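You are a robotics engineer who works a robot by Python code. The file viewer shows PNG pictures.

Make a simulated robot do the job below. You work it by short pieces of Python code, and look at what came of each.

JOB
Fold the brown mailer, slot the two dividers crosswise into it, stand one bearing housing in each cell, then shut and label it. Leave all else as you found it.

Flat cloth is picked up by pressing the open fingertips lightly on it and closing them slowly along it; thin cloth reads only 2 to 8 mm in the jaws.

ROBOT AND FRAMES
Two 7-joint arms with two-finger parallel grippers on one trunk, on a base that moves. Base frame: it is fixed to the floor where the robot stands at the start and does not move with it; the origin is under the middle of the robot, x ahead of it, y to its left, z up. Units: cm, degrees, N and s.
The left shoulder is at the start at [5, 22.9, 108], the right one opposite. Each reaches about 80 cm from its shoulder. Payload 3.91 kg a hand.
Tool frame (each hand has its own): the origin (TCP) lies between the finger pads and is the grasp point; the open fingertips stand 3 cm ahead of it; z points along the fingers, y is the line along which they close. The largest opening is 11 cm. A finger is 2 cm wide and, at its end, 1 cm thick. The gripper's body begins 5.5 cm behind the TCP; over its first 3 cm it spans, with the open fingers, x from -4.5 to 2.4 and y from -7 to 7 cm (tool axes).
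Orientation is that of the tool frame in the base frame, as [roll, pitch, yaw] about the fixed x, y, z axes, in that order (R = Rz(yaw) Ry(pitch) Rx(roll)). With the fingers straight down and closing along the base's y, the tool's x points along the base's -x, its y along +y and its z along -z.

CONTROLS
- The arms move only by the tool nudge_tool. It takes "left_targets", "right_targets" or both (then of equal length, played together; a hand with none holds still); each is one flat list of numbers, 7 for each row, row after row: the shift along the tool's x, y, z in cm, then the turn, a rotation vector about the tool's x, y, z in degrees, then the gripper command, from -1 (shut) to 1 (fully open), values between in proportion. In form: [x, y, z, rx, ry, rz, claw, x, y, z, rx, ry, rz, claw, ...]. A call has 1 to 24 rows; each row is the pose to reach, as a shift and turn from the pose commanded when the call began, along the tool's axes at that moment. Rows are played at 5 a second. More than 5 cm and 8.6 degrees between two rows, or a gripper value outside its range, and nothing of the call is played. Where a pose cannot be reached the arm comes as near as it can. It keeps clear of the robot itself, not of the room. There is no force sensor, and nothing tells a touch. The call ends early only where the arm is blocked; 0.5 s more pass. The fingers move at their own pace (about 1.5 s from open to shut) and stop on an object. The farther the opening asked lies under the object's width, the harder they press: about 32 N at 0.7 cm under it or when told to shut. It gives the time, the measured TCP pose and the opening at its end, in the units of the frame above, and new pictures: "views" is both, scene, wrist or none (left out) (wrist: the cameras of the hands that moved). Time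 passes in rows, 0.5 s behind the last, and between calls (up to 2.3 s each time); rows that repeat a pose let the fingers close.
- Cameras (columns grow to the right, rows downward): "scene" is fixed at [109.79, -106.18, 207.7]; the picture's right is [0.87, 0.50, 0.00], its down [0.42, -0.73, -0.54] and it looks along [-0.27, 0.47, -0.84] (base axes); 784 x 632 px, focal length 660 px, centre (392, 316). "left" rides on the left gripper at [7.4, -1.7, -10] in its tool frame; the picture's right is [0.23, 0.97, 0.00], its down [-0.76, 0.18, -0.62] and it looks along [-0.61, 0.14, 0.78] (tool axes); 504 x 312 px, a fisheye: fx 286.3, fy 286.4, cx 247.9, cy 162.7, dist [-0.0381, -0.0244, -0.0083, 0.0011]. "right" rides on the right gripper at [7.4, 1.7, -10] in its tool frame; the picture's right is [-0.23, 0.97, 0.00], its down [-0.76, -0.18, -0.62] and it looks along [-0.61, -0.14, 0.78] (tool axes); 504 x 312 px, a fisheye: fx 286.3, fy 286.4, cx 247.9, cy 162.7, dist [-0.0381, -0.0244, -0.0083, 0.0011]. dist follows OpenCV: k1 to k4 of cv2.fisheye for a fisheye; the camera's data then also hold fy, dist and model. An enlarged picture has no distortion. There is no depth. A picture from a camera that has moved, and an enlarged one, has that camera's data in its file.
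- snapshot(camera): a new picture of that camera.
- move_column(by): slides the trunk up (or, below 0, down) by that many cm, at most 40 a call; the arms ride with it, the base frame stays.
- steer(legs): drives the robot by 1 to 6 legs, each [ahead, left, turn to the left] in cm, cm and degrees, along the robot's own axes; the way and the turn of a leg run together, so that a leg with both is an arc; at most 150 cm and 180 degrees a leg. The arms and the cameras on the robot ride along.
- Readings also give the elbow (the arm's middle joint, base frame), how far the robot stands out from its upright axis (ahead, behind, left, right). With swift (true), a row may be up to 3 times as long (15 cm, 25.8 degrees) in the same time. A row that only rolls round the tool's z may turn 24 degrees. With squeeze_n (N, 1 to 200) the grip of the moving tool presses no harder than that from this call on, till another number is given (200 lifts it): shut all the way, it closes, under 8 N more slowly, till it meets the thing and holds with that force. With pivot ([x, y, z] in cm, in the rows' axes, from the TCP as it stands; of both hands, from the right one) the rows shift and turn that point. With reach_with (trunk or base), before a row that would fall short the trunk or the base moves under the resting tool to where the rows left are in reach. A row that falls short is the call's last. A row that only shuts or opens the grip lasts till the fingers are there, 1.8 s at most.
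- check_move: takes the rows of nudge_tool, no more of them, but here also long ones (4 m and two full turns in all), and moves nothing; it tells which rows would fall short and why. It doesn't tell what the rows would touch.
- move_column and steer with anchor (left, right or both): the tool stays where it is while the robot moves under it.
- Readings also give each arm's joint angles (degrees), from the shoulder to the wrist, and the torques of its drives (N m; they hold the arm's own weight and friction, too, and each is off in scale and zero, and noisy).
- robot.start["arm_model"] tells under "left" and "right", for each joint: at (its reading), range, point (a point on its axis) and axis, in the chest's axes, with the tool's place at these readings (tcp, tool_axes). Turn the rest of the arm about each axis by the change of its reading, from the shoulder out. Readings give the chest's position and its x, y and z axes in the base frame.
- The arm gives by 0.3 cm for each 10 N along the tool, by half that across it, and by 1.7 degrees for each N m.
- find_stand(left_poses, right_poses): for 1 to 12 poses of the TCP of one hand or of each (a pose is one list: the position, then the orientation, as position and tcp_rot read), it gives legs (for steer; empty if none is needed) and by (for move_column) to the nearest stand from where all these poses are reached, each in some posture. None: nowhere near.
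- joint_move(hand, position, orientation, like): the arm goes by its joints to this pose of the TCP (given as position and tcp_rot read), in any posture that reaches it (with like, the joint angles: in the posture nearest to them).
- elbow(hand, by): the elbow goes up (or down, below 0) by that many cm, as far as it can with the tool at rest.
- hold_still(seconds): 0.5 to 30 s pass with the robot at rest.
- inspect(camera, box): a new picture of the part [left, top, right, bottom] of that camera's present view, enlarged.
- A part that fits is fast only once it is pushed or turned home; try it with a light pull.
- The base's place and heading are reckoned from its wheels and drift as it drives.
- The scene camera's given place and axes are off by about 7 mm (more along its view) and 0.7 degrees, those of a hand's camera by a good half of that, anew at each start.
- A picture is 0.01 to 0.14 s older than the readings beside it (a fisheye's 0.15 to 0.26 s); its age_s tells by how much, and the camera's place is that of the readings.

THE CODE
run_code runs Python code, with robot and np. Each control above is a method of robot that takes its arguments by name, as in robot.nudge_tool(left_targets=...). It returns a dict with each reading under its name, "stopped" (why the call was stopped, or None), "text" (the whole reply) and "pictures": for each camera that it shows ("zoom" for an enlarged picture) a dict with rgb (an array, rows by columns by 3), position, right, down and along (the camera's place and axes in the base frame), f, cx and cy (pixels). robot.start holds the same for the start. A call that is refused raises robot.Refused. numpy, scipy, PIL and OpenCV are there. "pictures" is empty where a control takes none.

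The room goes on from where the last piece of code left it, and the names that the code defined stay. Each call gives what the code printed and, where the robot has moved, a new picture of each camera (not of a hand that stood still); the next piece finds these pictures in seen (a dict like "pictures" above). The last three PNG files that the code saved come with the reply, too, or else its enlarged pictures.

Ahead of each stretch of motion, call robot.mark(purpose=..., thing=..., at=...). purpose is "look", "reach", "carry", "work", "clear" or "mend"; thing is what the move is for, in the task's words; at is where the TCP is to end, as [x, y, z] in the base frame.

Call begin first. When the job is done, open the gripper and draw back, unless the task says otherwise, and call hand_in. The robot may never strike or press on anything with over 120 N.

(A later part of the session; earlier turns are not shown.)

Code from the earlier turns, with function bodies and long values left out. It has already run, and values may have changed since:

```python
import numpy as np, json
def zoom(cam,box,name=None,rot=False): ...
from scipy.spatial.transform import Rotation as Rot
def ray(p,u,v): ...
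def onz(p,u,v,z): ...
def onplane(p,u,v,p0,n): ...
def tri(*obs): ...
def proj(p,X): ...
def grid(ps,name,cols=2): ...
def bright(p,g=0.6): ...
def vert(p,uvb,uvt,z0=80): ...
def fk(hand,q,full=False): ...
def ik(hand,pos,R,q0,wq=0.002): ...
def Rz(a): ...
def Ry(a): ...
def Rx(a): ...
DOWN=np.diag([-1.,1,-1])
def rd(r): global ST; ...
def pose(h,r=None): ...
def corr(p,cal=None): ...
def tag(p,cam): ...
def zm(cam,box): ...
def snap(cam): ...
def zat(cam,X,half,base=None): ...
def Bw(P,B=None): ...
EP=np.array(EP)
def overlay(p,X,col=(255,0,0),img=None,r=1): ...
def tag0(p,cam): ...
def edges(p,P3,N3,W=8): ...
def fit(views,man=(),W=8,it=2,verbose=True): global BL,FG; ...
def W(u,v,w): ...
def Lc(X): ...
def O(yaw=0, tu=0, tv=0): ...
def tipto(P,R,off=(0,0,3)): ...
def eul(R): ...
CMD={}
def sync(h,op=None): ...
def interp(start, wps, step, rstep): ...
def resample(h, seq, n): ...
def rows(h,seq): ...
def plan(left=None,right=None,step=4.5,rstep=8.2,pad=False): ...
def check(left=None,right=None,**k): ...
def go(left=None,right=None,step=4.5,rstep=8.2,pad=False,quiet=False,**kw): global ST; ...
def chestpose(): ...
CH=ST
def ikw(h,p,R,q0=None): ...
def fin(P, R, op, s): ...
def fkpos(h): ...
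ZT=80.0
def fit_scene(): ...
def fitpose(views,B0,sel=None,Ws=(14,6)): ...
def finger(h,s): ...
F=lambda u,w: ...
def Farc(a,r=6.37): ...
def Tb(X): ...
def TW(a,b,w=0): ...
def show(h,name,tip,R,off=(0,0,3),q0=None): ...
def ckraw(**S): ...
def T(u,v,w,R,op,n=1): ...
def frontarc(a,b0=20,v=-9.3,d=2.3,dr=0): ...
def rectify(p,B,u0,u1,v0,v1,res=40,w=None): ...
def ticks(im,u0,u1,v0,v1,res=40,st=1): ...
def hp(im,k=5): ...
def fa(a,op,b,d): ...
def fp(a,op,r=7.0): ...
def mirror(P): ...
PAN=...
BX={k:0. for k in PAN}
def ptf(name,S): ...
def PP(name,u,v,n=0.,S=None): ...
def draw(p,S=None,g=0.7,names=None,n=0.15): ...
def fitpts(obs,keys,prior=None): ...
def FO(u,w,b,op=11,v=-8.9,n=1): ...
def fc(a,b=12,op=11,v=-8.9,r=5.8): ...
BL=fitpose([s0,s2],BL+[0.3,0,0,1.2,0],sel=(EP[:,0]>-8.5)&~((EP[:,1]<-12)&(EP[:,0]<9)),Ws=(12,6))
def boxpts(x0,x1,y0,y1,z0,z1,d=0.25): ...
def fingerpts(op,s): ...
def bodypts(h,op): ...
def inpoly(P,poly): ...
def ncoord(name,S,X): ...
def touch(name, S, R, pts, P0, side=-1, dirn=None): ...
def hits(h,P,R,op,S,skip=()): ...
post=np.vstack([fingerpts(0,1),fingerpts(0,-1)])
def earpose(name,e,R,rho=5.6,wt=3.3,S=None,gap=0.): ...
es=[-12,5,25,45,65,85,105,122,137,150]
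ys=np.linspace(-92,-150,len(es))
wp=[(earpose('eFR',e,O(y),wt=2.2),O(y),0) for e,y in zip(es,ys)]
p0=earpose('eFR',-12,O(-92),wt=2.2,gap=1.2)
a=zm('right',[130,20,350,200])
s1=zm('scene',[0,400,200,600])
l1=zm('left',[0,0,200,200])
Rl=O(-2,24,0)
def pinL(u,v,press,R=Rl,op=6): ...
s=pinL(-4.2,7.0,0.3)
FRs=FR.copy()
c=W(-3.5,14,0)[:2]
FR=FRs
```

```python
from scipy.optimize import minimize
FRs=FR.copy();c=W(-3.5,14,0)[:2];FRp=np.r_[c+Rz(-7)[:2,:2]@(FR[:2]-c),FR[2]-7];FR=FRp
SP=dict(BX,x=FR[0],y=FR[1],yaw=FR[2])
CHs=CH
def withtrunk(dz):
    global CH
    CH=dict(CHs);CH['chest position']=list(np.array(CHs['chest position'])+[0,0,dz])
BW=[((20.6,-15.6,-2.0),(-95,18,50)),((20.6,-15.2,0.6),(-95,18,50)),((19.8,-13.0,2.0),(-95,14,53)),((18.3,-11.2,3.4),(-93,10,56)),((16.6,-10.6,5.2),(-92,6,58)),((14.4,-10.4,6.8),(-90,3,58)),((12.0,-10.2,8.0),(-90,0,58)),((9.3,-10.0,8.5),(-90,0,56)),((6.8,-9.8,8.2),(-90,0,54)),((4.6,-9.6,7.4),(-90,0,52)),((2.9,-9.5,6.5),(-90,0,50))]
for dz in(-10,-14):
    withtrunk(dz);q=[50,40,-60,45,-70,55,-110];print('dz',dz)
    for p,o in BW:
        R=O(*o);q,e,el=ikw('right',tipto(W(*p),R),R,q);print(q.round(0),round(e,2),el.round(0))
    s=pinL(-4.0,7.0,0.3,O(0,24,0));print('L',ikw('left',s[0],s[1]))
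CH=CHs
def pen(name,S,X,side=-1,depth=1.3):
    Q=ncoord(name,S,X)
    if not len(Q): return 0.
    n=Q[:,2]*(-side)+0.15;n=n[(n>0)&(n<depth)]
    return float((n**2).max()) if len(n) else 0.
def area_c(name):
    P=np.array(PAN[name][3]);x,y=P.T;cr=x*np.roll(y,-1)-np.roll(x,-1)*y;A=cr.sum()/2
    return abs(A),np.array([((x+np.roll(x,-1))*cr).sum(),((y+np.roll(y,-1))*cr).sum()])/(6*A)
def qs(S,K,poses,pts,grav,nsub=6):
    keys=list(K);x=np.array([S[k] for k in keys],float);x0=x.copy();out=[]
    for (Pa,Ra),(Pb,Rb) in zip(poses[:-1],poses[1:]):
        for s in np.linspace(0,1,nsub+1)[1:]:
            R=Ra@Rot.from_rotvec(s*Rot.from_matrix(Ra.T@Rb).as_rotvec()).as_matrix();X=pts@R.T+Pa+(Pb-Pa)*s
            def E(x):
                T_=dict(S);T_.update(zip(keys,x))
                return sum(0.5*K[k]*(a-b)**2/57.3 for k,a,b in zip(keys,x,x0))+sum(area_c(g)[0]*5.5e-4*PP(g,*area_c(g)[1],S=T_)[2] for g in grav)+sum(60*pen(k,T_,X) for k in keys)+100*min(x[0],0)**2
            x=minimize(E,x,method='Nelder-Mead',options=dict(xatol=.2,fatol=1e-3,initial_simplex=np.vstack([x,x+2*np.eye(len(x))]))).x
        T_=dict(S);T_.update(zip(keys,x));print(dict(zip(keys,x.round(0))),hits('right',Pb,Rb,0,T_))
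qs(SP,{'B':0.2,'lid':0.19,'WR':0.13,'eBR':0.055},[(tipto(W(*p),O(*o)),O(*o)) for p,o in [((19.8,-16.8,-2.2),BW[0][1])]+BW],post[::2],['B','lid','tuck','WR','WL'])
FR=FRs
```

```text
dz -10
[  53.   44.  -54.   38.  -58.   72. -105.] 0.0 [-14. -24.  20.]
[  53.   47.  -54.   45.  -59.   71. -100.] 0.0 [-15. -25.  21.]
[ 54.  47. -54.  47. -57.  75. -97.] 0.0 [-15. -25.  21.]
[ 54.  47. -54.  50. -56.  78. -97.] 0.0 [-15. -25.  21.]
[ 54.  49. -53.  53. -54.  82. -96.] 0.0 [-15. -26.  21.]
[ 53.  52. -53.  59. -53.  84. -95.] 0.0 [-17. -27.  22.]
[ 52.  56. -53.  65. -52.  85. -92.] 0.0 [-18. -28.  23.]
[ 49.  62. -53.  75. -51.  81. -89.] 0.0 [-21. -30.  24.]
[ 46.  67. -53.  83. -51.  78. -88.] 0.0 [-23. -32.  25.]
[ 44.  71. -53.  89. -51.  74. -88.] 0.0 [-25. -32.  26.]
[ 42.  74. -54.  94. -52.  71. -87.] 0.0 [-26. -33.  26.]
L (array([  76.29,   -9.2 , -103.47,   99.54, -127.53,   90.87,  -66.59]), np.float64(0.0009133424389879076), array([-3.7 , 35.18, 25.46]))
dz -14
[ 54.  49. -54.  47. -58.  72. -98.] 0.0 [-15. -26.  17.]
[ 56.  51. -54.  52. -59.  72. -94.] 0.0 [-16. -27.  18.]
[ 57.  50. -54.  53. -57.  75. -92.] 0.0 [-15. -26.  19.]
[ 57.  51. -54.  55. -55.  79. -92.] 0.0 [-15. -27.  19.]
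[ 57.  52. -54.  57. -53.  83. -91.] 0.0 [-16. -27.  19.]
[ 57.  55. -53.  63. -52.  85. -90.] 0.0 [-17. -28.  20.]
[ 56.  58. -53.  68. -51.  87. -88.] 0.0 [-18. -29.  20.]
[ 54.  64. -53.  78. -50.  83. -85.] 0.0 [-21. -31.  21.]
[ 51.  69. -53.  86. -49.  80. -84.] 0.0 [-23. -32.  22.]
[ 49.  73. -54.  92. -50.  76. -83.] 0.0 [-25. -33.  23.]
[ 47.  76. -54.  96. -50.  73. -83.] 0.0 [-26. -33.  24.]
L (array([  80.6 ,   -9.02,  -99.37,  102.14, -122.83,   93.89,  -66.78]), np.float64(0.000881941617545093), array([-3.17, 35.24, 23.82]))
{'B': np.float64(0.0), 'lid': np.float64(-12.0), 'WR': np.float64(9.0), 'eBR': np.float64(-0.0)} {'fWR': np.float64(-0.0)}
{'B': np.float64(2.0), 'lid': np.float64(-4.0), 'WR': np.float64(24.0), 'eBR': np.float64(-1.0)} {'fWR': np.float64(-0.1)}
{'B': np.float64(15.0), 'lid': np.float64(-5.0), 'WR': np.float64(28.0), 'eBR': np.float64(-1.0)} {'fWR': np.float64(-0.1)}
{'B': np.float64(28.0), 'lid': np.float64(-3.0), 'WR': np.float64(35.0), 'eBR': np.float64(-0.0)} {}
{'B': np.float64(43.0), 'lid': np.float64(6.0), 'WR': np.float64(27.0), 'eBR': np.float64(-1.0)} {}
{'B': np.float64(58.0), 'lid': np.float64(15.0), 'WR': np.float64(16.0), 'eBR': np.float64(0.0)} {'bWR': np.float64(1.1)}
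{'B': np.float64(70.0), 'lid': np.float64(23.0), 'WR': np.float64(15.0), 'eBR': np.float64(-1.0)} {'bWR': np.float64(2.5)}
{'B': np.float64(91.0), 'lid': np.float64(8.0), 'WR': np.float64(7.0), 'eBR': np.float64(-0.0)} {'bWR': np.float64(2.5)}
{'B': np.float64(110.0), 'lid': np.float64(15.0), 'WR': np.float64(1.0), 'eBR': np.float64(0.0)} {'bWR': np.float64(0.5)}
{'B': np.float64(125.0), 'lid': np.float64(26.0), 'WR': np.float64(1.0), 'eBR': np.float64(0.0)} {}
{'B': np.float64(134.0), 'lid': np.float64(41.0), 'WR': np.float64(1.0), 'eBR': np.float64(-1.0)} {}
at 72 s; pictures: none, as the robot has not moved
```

```python
robot.mark(purpose='reach',thing='lid of the brown mailer',at=list(CMD['right'][0]))
r=robot.move_column(by=-9,anchor='both');ST=r;CH=r;print(r['stopped'],r['chest position'])
for h in('left','right'): print(h,(pose(h)[0]-CMD[h][0]))
Rl=O(-5,24,0)
lp=CMD['left'][0].copy();lp[2]=84.3
robot.mark(purpose='work',thing='turn the blank so that the lid overhangs',at=list(W(4,-22.6,2)))
Lw=[(lp,CMD['left'][1],6),pinL(-4.8,7.2,-0.8,Rl)+(3,),pinL(-4.8,7.2,0.3,Rl)+(2,)]
Rw=[T(9.9,-22.6,-1.0,O(-110),0,6)]
go(left=Lw,right=Rw)
c=W(-4.8,14,0)[:2];Rw=[]
for s in np.linspace(0,1,6):
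    FR=np.r_[c+Rz(-7*s)[:2,:2]@(FRs[:2]-c),FRs[2]-7*s];Rw.append(T(9.2,-22.6,-1.0,O(-110+15*s),0))
FRp=FR.copy()
go(right=Rw)
s0=zm('scene',[0,340,330,632]);s2=zm('scene',[130,420,330,632])
BL=fitpose([s0,s2],np.r_[FRp[:2],80.3,FRp[2],BL[4]],sel=(EP[:,0]>-8.5)&~((EP[:,1]<-12)&(EP[:,0]<9)),Ws=(25,12,6));FR=BL[[0,1,3]].copy();BX.update(x=FR[0],y=FR[1],yaw=FR[2])
print(FRp,Tb(W(0,0,0)),Tb(W(22.9,-17.1,0)),Lc(pose('left')[0]))
grid([draw(s0)],'z1.png',1)
```

```text
None [8.18, -67.39, 113.81]
left [ 0.17 -0.    0.93]
right [0.26 0.08 0.12]
left t 75.3 tip [-4.96  7.48  0.83] err [-0.16  0.3   0.28] rot err [-0.3  -0.07 -0.07] w 5.93 q [  80.  -11. -107.   98. -123.   89.  -63.] tq [11.89, -2.2, 2.53, 1.44, -0.22, -0.13, 0.1]
right t 75.3 tip [  9.86 -22.53  -0.85] err [-0.04  0.08  0.15] rot err [-0.06  0.13  0.39] w 0.01 q [ 77.  53. -93.  70. -93.  75. -60.] tq [12.91, 1.63, 6.94, -0.27, 0.14, -0.22, -0.12]
right t 76.8 tip [  9.36 -22.46  -1.08] err [ 0.14  0.14 -0.08] rot err [ 0.08 -0.21 -0.01] w 0.01 q [ 75.  63. -93.  82. -94.  73. -65.] tq [11.48, 2.68, 6.68, 0.06, 0.31, 0.13, -0.13]
pose [ 42.51 -94.29  80.3  -12.65   0.99] n 238 med 0.37
[ 41.76 -94.02 -11.39] [12.09 13.28  0.2 ] [34.19 -4.85  0.2 ] [-6.21  7.24  3.49]
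at 77 s; pictures: scene, right, left, z1.png
```

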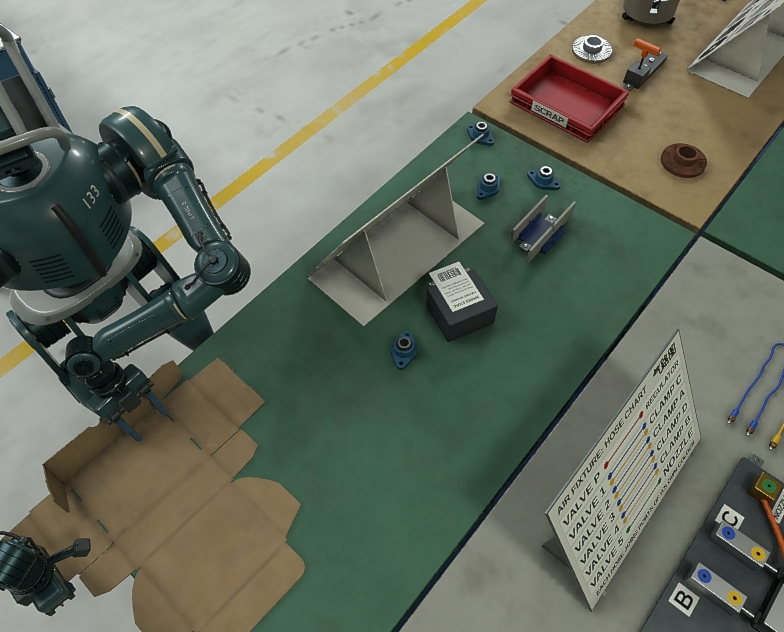

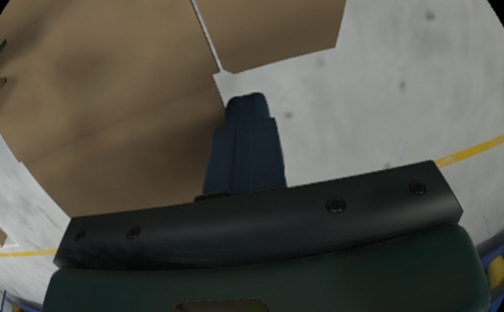

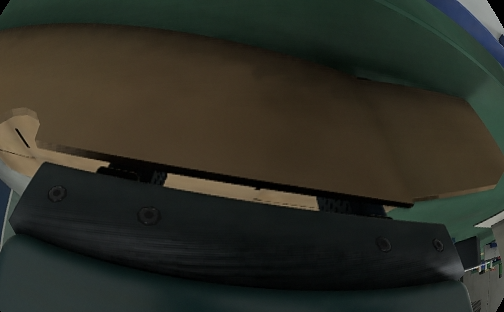

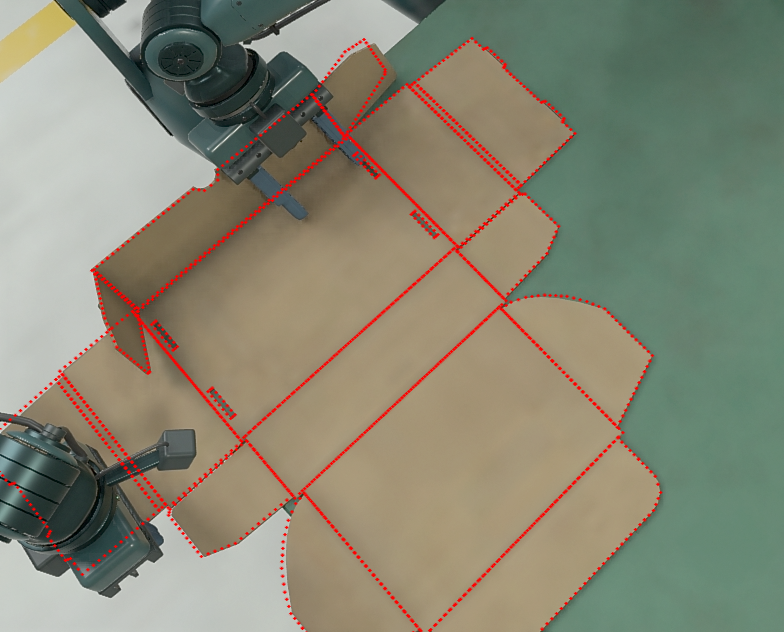

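```python
BX['eFL']=-13
BW=[((20.4,-15.2,-1.9),(-95,16,52)),((20.4,-14.6,0.8),(-95,16,53)),((19.7,-12.8,2.1),(-95,13,56)),((18.3,-11.6,3.5),(-93,9,59)),((16.6,-11.4,5.2),(-92,4,61)),((14.4,-11.6,6.8),(-90,-2,62)),((12.0,-11.6,8.0),(-90,-8,62)),((9.3,-11.2,8.4),(-90,-10,60)),((7.0,-10.4,7.9),(-90,-10,56)),((5.2,-9.8,6.6),(-90,-8,52)),((4.0,-9.6,5.7),(-90,-6,50))]
AP=[((11,-22.8,-1.0),(-95,3,10)),((17.5,-21.5,-1.6),(-95,14,42)),((19.8,-17.6,-2.0),(-95,16,52))]
mk=lambda L:[(tipto(W(*p),O(*o)),O(*o),0) for p,o in L]
for P,R,o in interp(CMD['right'],mk(AP),2,5): print(hits('right',P,R,0,BX),end='')
print()
qs(BX,{'B':0.2,'lid':0.19,'WR':0.13,'eBR':0.055},[w[:2] for w in mk(AP[-1:]+BW)],post[::2],['B','lid','tuck','WR','WL'],nsub=4)
ckraw(right=mk(AP+BW))
```

```text
{}{}{}{}{}{}{}{}{}{}{}{}{}
{'B': np.float64(-0.0), 'lid': np.float64(-12.0), 'WR': np.float64(12.0), 'eBR': np.float64(0.0)} {}
{'B': np.float64(3.0), 'lid': np.float64(-5.0), 'WR': np.float64(27.0), 'eBR': np.float64(-0.0)} {}
{'B': np.float64(15.0), 'lid': np.float64(-5.0), 'WR': np.float64(29.0), 'eBR': np.float64(-3.0)} {'fWR': np.float64(-0.1)}
{'B': np.float64(27.0), 'lid': np.float64(-3.0), 'WR': np.float64(32.0), 'eBR': np.float64(-1.0)} {}
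{'B': np.float64(39.0), 'lid': np.float64(2.0), 'WR': np.float64(31.0), 'eBR': np.float64(0.0)} {}
{'B': np.float64(53.0), 'lid': np.float64(14.0), 'WR': np.float64(19.0), 'eBR': np.float64(-6.0)} {'fWR': np.float64(-0.1)}
{'B': np.float64(70.0), 'lid': np.float64(17.0), 'WR': np.float64(11.0), 'eBR': np.float64(-5.0)} {'fWR': np.float64(-0.1)}
{'B': np.float64(89.0), 'lid': np.float64(7.0), 'WR': np.float64(11.0), 'eBR': np.float64(-3.0)} {}
{'B': np.float64(109.0), 'lid': np.float64(10.0), 'WR': np.float64(-0.0), 'eBR': np.float64(-1.0)} {}
{'B': np.float64(127.0), 'lid': np.float64(15.0), 'WR': np.float64(1.0), 'eBR': np.float64(-0.0)} {}
{'B': np.float64(139.0), 'lid': np.float64(18.0), 'WR': np.float64(0.0), 'eBR': np.float64(-1.0)} {}
every row is in reach
at 77 s; pictures: scene
```

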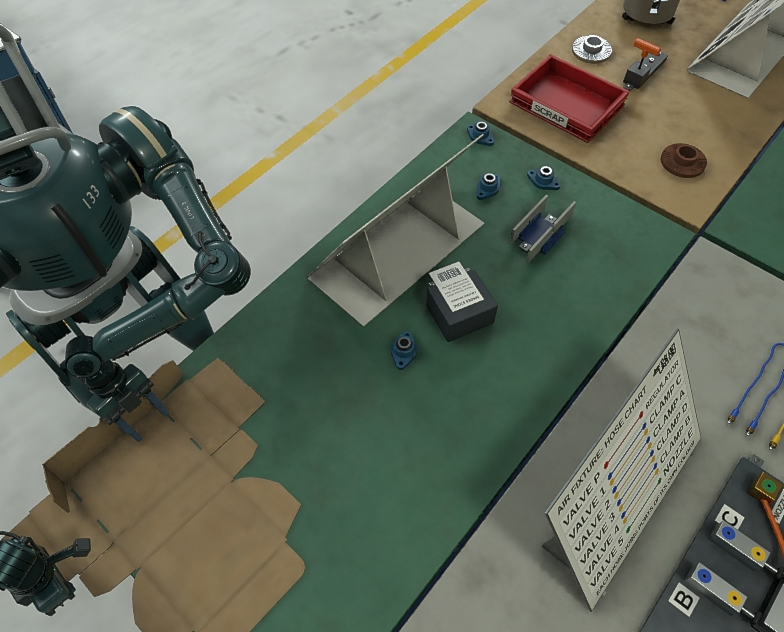

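```python
pl=CMD['left'][0].copy();pl[2]-=0.5
robot.mark(purpose='reach',thing='lid of the brown mailer',at=list(mk(BW)[0][0]))
go(left=[(pl,None,6,2)],right=mk(AP+BW[:1]),pad=True)
robot.mark(purpose='work',thing='fold up the back wall',at=list(mk(BW)[-1][0]))
go(right=[w+(n,) for w,n in zip(mk(BW[1:6]),(2,1,1,1,1))])
s0=zm('scene',[0,340,330,632]);a=zm('right',[60,0,420,220])
BX.update(B=50,lid=8,WR=15)
grid([draw(s0),draw(a)],'z1.png',2)
```

```text
left t 79.2 tip [-5.17  7.41  0.68] err [-0.26  0.2   0.63] rot err [-0.92 -0.24 -0.15] w 5.89 q [  80.  -11. -107.   98. -124.   88.  -62.] tq [8.81, -2.32, 0.48, 0.72, 0.16, -0.47, 0.08]
right t 79.2 tip [ 20.5  -14.95  -1.66] err [0.1  0.25 0.24] rot err [-0.13 -0.15  0.06] w 0.01 q [  59.   41.  -69.   28.  -44.   74. -110.] tq [14.15, 4.37, 4.77, 1.43, 0.92, 0.03, -0.07]
right t 81.0 tip [ 14.84 -11.78   6.95] err [ 0.41 -0.17  0.18] rot err [-0.6  -0.19 -0.5 ] w 0.01 q [  64.   47.  -72.   40.  -40.   92. -106.] tq [13.97, 1.27, 5.22, 2.48, 1.42, 1.25, -0.15]
at 81 s; pictures: scene, right, z1.png
```

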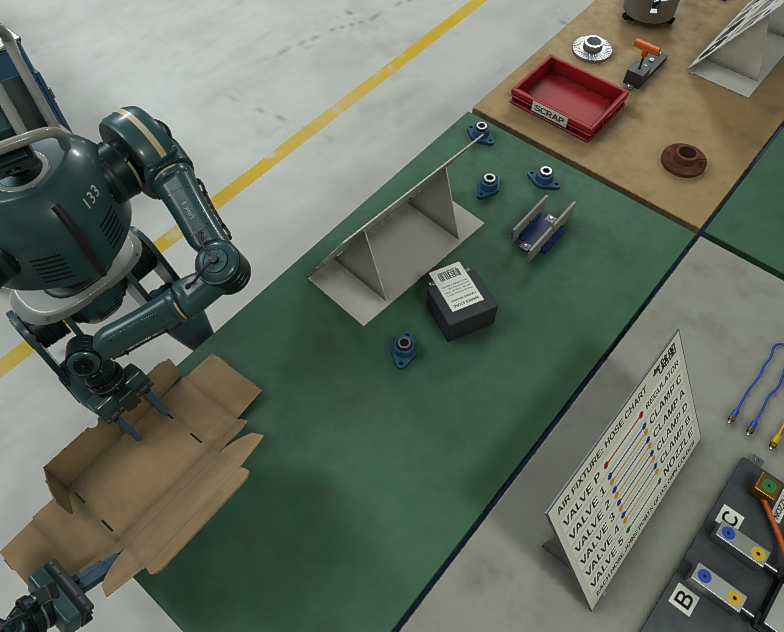

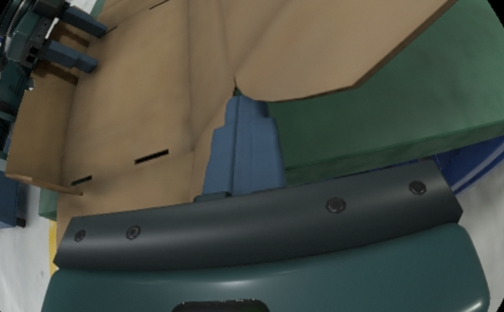

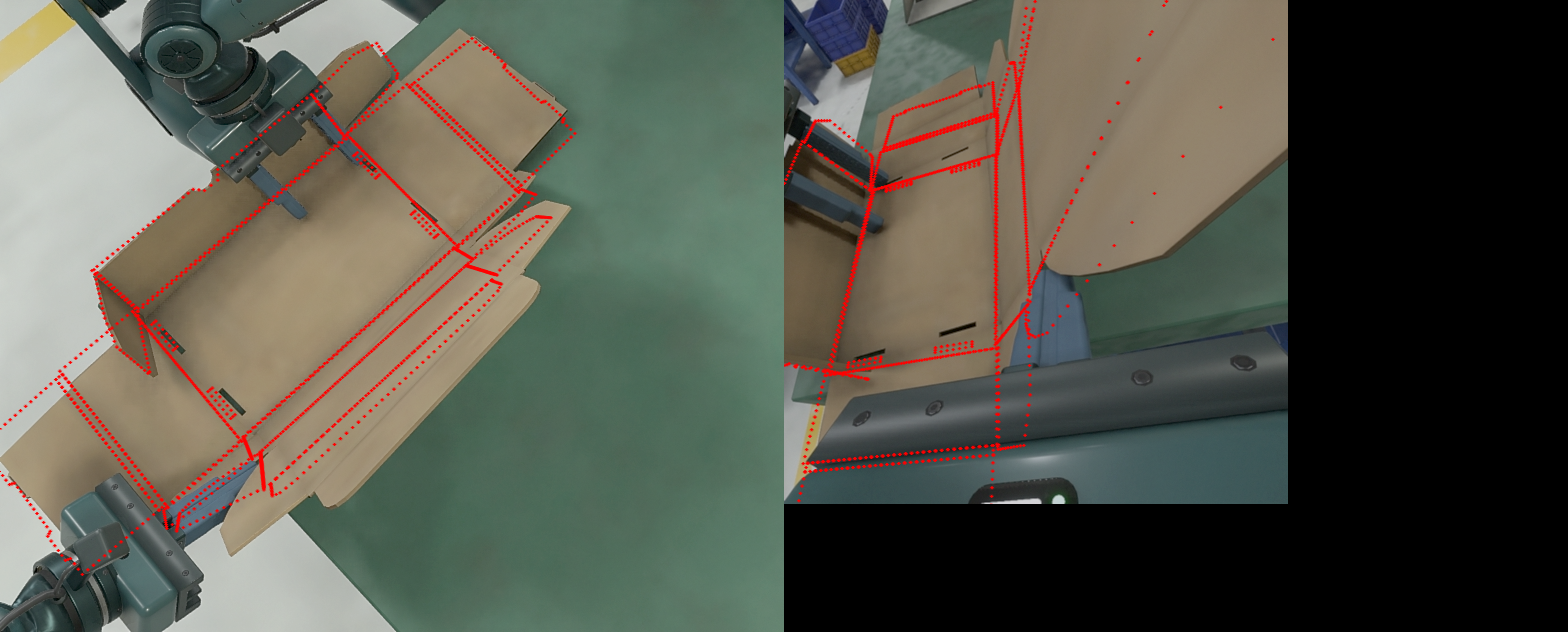

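```python
s1=zm('scene',[40,480,190,620]);a=zm('right',[170,20,330,200]);s2=zm('scene',[150,340,300,520])
grid([bright(s1,.8),bright(s2,.8),bright(a,.7),bright(snap('right'),.7)],'z1.png',2)
```

```text
at 81 s; pictures: z1.png
```

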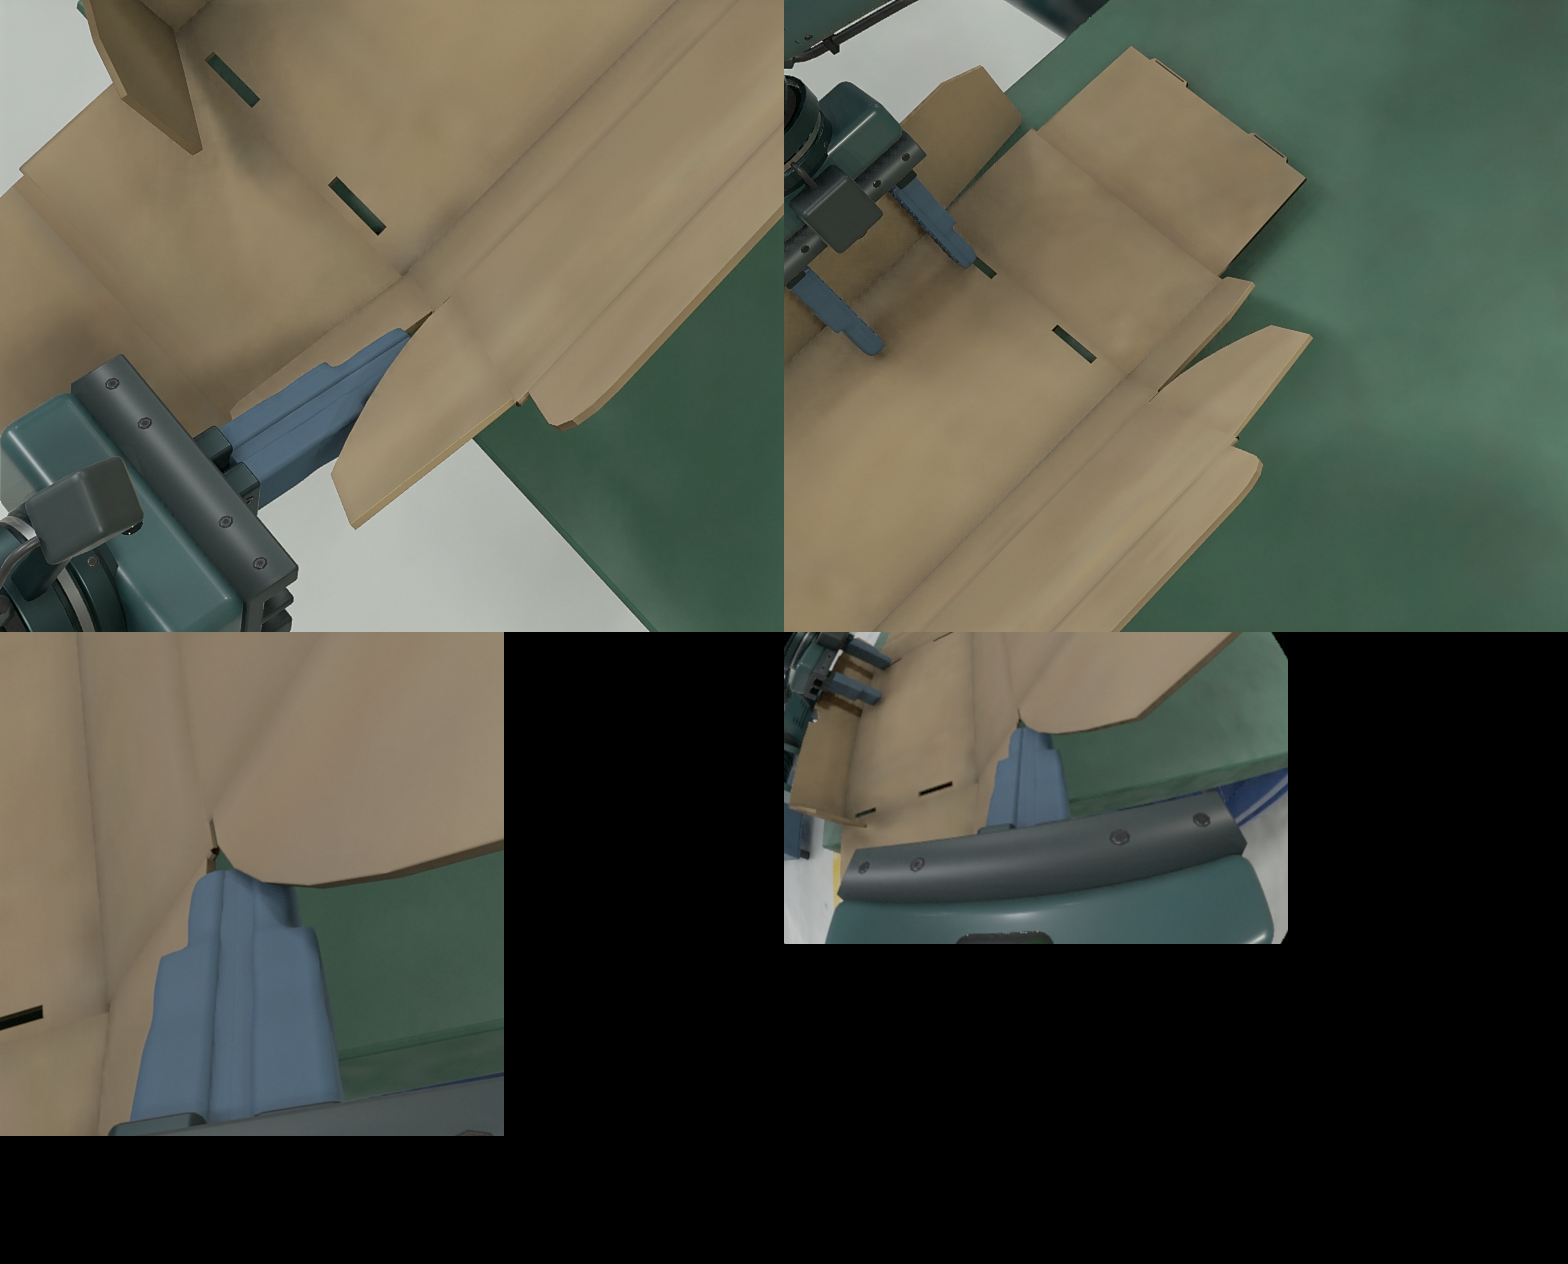

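```python
obs=[(s1,'base',(-6.15,-11.2,.15),(209,56)),(s1,'base',(-2.72,-11.2,.15),(256,103)),(s1,'base',(2.72,-11.2,.15),(333,181)),(s1,'base',(6.15,-11.2,.15),(382,231)),(s1,'base',(8.33,-11.7,.15),(401,275)),
(s1,'B',(15.72,-11.58,.15),(432,312)),(s1,'WR',(22.9,-17.12,.15),(332,474)),(s1,'WR',(29.2,-17.12,0),(355,527)),(s1,'lid',(32.2,-10.8,0),(519,404)),
(s2,'base',(2.72,11.2,.15),(1056-784,328)),(s2,'base',(6.15,11.2,.15),(1093-784,360)),(s2,'IL',(-7.8,26.95,.15),(1131-784,47)),(s2,'IL',(7.8,26.95,.15),(1305-784,179)),(s2,'WL',(22.9,17.12,.15),(1270-784,326)),(s2,'WL',(29.2,17.12,0),(1312-784,336)),(s2,'B',(15.72,11.58,.15),(1157-784,392)),
(a,'base',(8.33,-11.7,.15),(108,1008-632)),(a,'base',(6.15,-11.2,.15),(43,1014-632)),(a,'B',(15.72,-11.58,.15),(210,858-632)),(a,'lid',(15.85,-10.8,.15),(212,819-632))]
fitpts(obs,['x','y','yaw','z','ry','rx','B','lid','WR','WL'],{'rx':3,'ry':6,'z':1,'WL':5})
FRo=FR.copy()
def Bl(X): R,t=ptf('base',BX);return (np.array(X)-t)@R
p,R=pose('right');Rl_,tl_=ptf('lid',BX);print('tip in lid coords',(p+3*R[:,2]-tl_)@Rl_,'finger dir',R[:,2]@Rl_, 'y',R[:,1]@Rl_)
grid([draw(s1),draw(s2),draw(a),draw(snap('right'))],'z1.png',2)
```

```text
{'x': np.float64(43.02), 'y': np.float64(-93.98), 'yaw': np.float64(-8.7), 'z': np.float64(0.82), 'ry': np.float64(-5.15), 'rx': np.float64(0.36), 'B': np.float64(44.37), 'lid': np.float64(1.27), 'WR': np.float64(3.02), 'WL': np.float64(-0.55)} res cm [-0.09  0.07 -0.1   0.07 -0.13  0.02 -0.1   0.01  0.06 -0.08 -0.03  0.03 -0.06  0.06 -0.06  0.06 -0.    0.03 -0.1  -0.14  0.04 -0.09  0.16  0.06  0.18 -0.06
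  0.19 -0.17  0.11 -0.12  0.13 -0.22  0.09  0.14  0.1   0.09  0.07  0.01 -0.03  0.17]
tip in lid coords [ 15.76 -13.12  -0.53] finger dir [-0.35  0.87 -0.33] y [ 0.62 -0.05 -0.78]
at 81 s; pictures: z1.png
```

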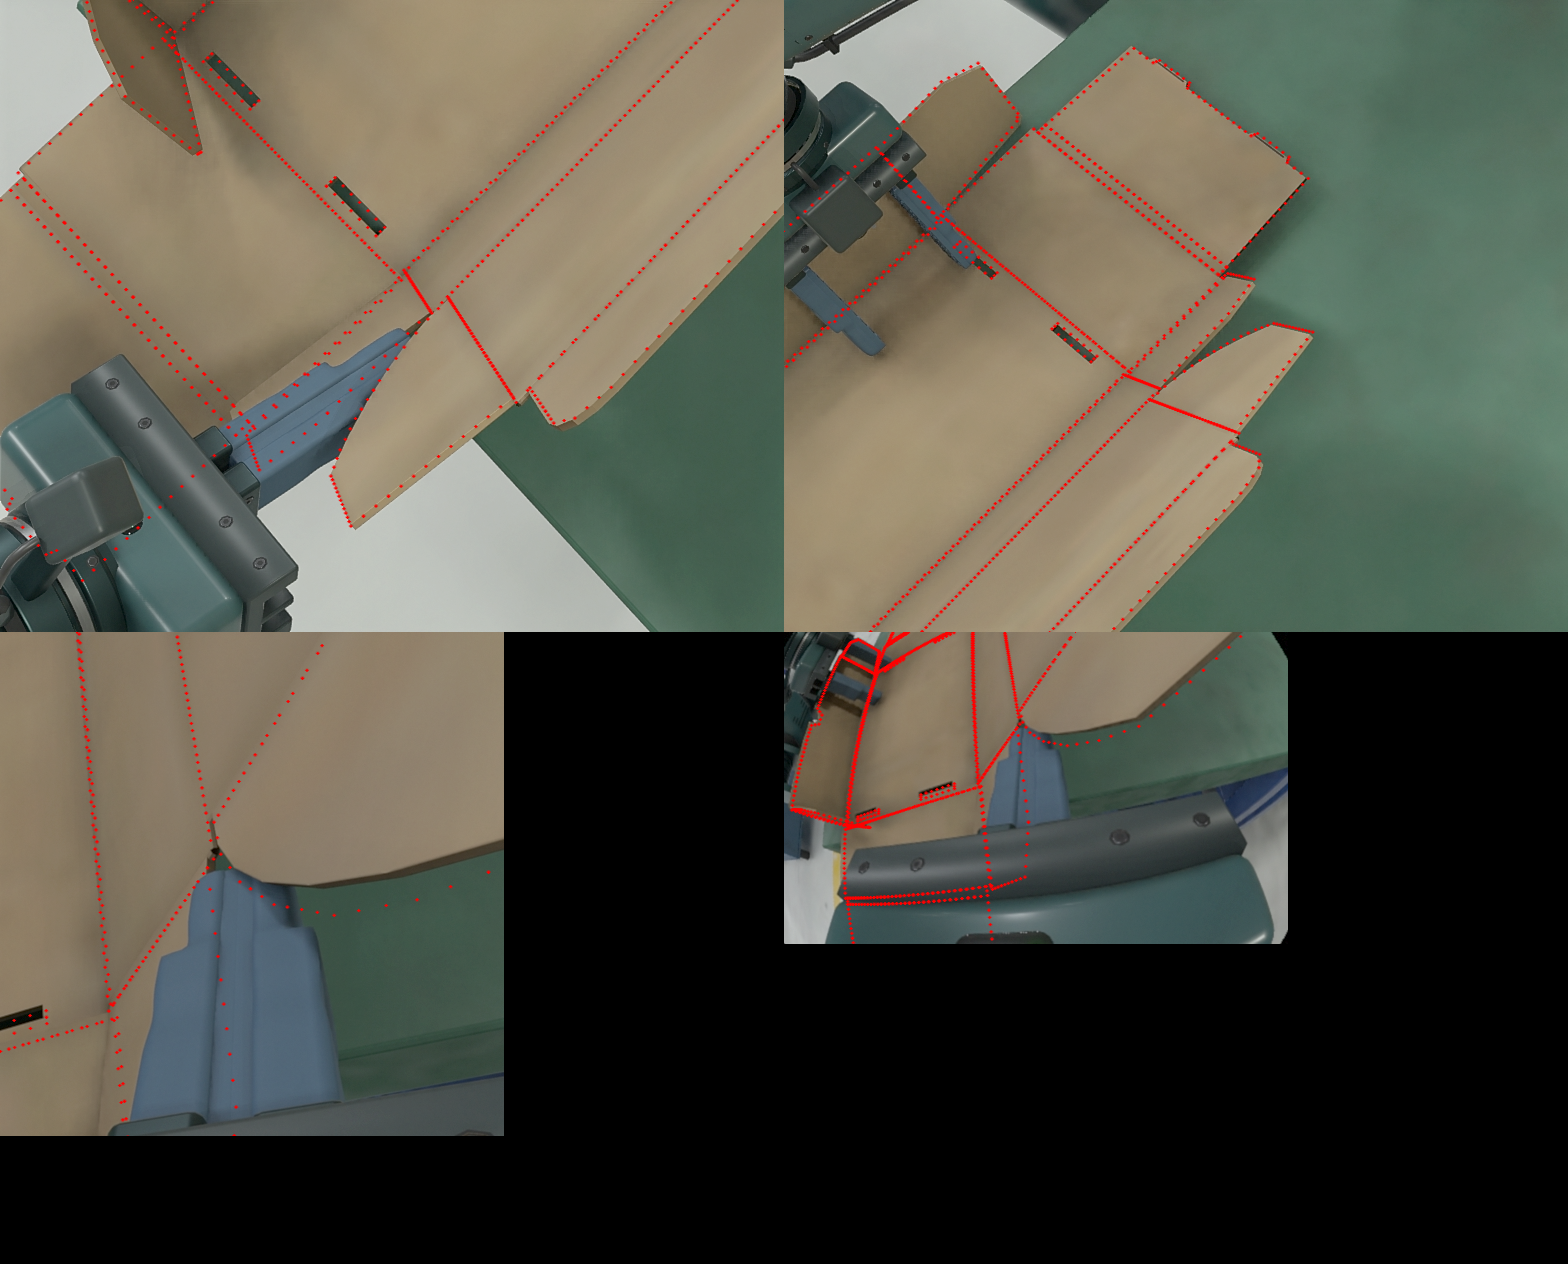

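```python
FR=np.array([BX['x'],BX['y'],BX['yaw']])
Rc=CMD['right'][1]
def lidpose(a,ut,vt,o,sett=1.0):
    S=dict(BX,B=a,lid=0,WR=2);S['ry']*=1-sett;S['z']*=1-sett;S['rx']=0
    R=O(*o);P0=tipto(PP('lid',ut,vt,-1.5,S),R)
    c=[touch(k,S,R,post,P0) for k in('WR','lid','B')];n=ptf('lid',S)[0][:,2]
    P=min([x for x in c if x is not None],key=lambda x:x@n)
    return (P,R,0),S
def angles(R):
    M=Rz(-FR[2])@R;d=M[:,2];tu=np.degrees(np.arcsin(d[0]));tv=np.degrees(np.arctan2(d[1],-d[2]));Y=(Rx(tv)@Ry(-tu)).T@M@DOWN
    return np.round([np.degrees(np.arctan2(Y[1,0],Y[0,0])),tu,tv],1)
print(angles(Rc),Lc(CMD['right'][0]+3*Rc[:,2]))
LP=[(47,16.6,-13.4,(-74,-4,62),0.2),(54,17.6,-13.7,(-57,-2,62),0.5),(63,19.0,-13.8,(-52,-1,62),0.8),(73,20.0,-13.6,(-52,-2,61),1),(84,20.3,-13.0,(-55,-4,60),1),(96,19.8,-12.0,(-60,-6,58),1),(107,18.8,-11.0,(-66,-8,56),1),(116,17.6,-10.2,(-72,-8,54),1)]
wp=[]
for x in LP:
    w,S=lidpose(*x);wp.append(w);Rl_,tl_=ptf('lid',S);print(x[0],Lc(w[0]+3*w[1][:,2]),(w[0]+3*w[1][:,2]-tl_)@Rl_,hits('right',w[0],w[1],0,S),hits('left',*pose('left'),6,S,skip=('base','F')))
ckraw(right=wp)
```

```text
[-91.9   1.5  62. ] [ 13.11 -12.95   6.8 ]
47 [ 14.31 -13.38   7.2 ] [ 16.6  -13.38  -1.04] {} {}
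54 [ 14.51 -13.69   7.96] [ 17.6  -13.69  -1.29] {} {}
63 [ 14.53 -13.81   9.31] [ 19.   -13.81  -1.7 ] {} {}
73 [ 13.59 -13.62  10.75] [ 20.   -13.62  -1.93] {} {}
84 [ 11.28 -13.01  11.88] [ 20.3  -13.01  -1.7 ] {} {}
96 [  8.54 -12.    11.71] [ 19.8  -12.    -1.42] {} {}
107 [  6.46 -10.99  10.53] [ 18.8  -10.99  -1.25] {} {}
116 [  5.29 -10.19   8.98] [ 17.6  -10.19  -1.14] {} {}
every row is in reach
at 81 s; pictures: scene
```

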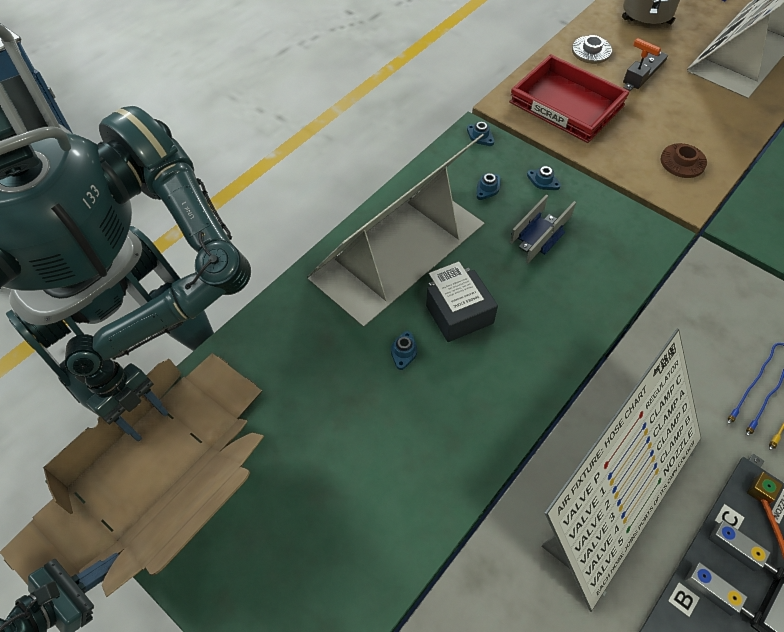

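```python
robot.mark(purpose='work',thing='fold up the back wall',at=list(wp[-1][0]))
go(right=wp[:5])
s1=zm('scene',[40,480,190,620]);s2=zm('scene',[150,340,300,520]);a=snap('right')
BX.update(B=84,lid=0,WR=2,ry=0,rx=0,z=0)
grid([draw(s1),draw(s2),draw(a)],'z1.png',2)
```

```text
right t 84.5 tip [ 11.47 -13.01  11.97] err [ 0.17 -0.    0.11] rot err [-0.18 -0.29 -0.27] w 0.01 q [  52.   41.  -23.   48.  -77.  110. -127.] tq [15.15, 3.11, 4.98, 4.74, 2.0, 0.46, -0.04]
at 84 s; pictures: scene, right, left, z1.png
```

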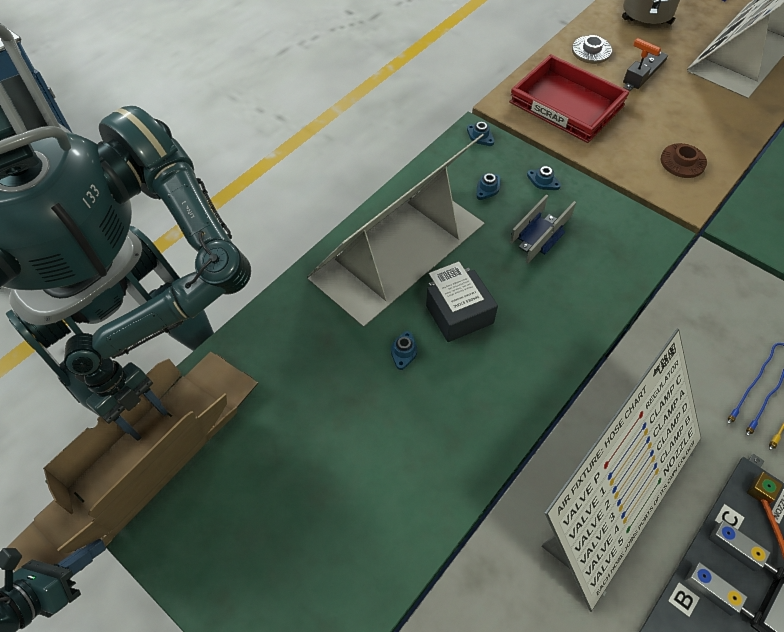

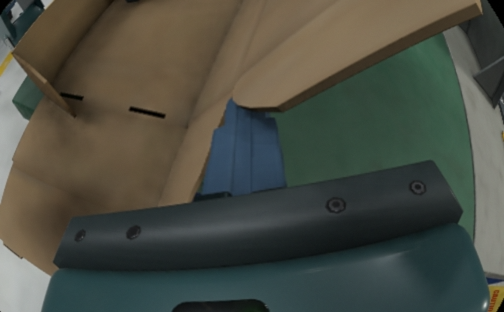

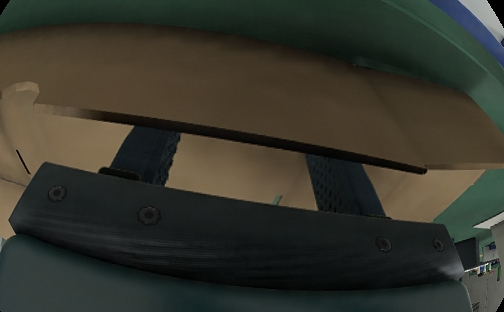

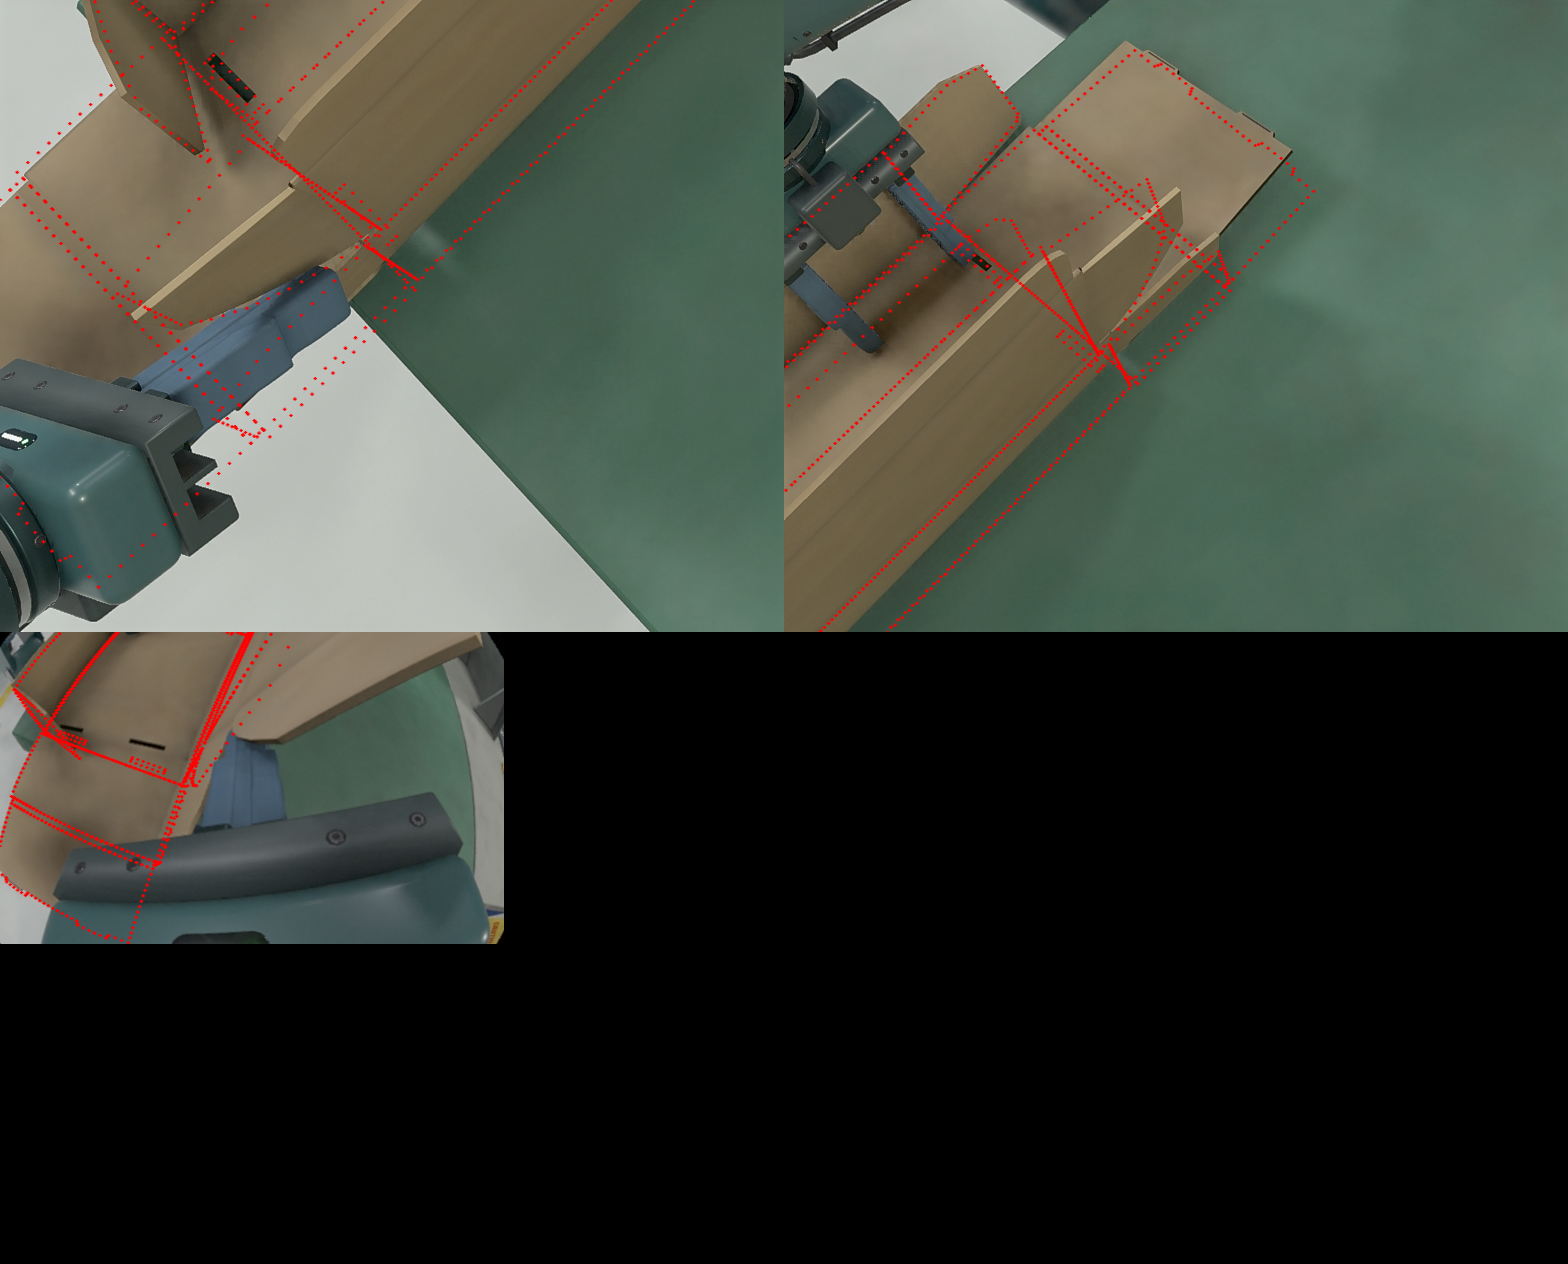

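```python
a=zm('right',[170,20,330,200]);b=zm('right',[20,40,220,200])
grid([bright(s1,.8),bright(s2,.8),bright(a,.7),bright(b,.7)],'z1.png',2)
print(ST['left_joint torques'],Lc(pose('left')[0]-CMD['left'][0]+W(0,0,0)))
```

```text
[5.75, -2.02, -1.79, 0.22, 0.71, -1.58, -0.14] [-0.14  0.22  1.16]
at 84 s; pictures: z1.png
```

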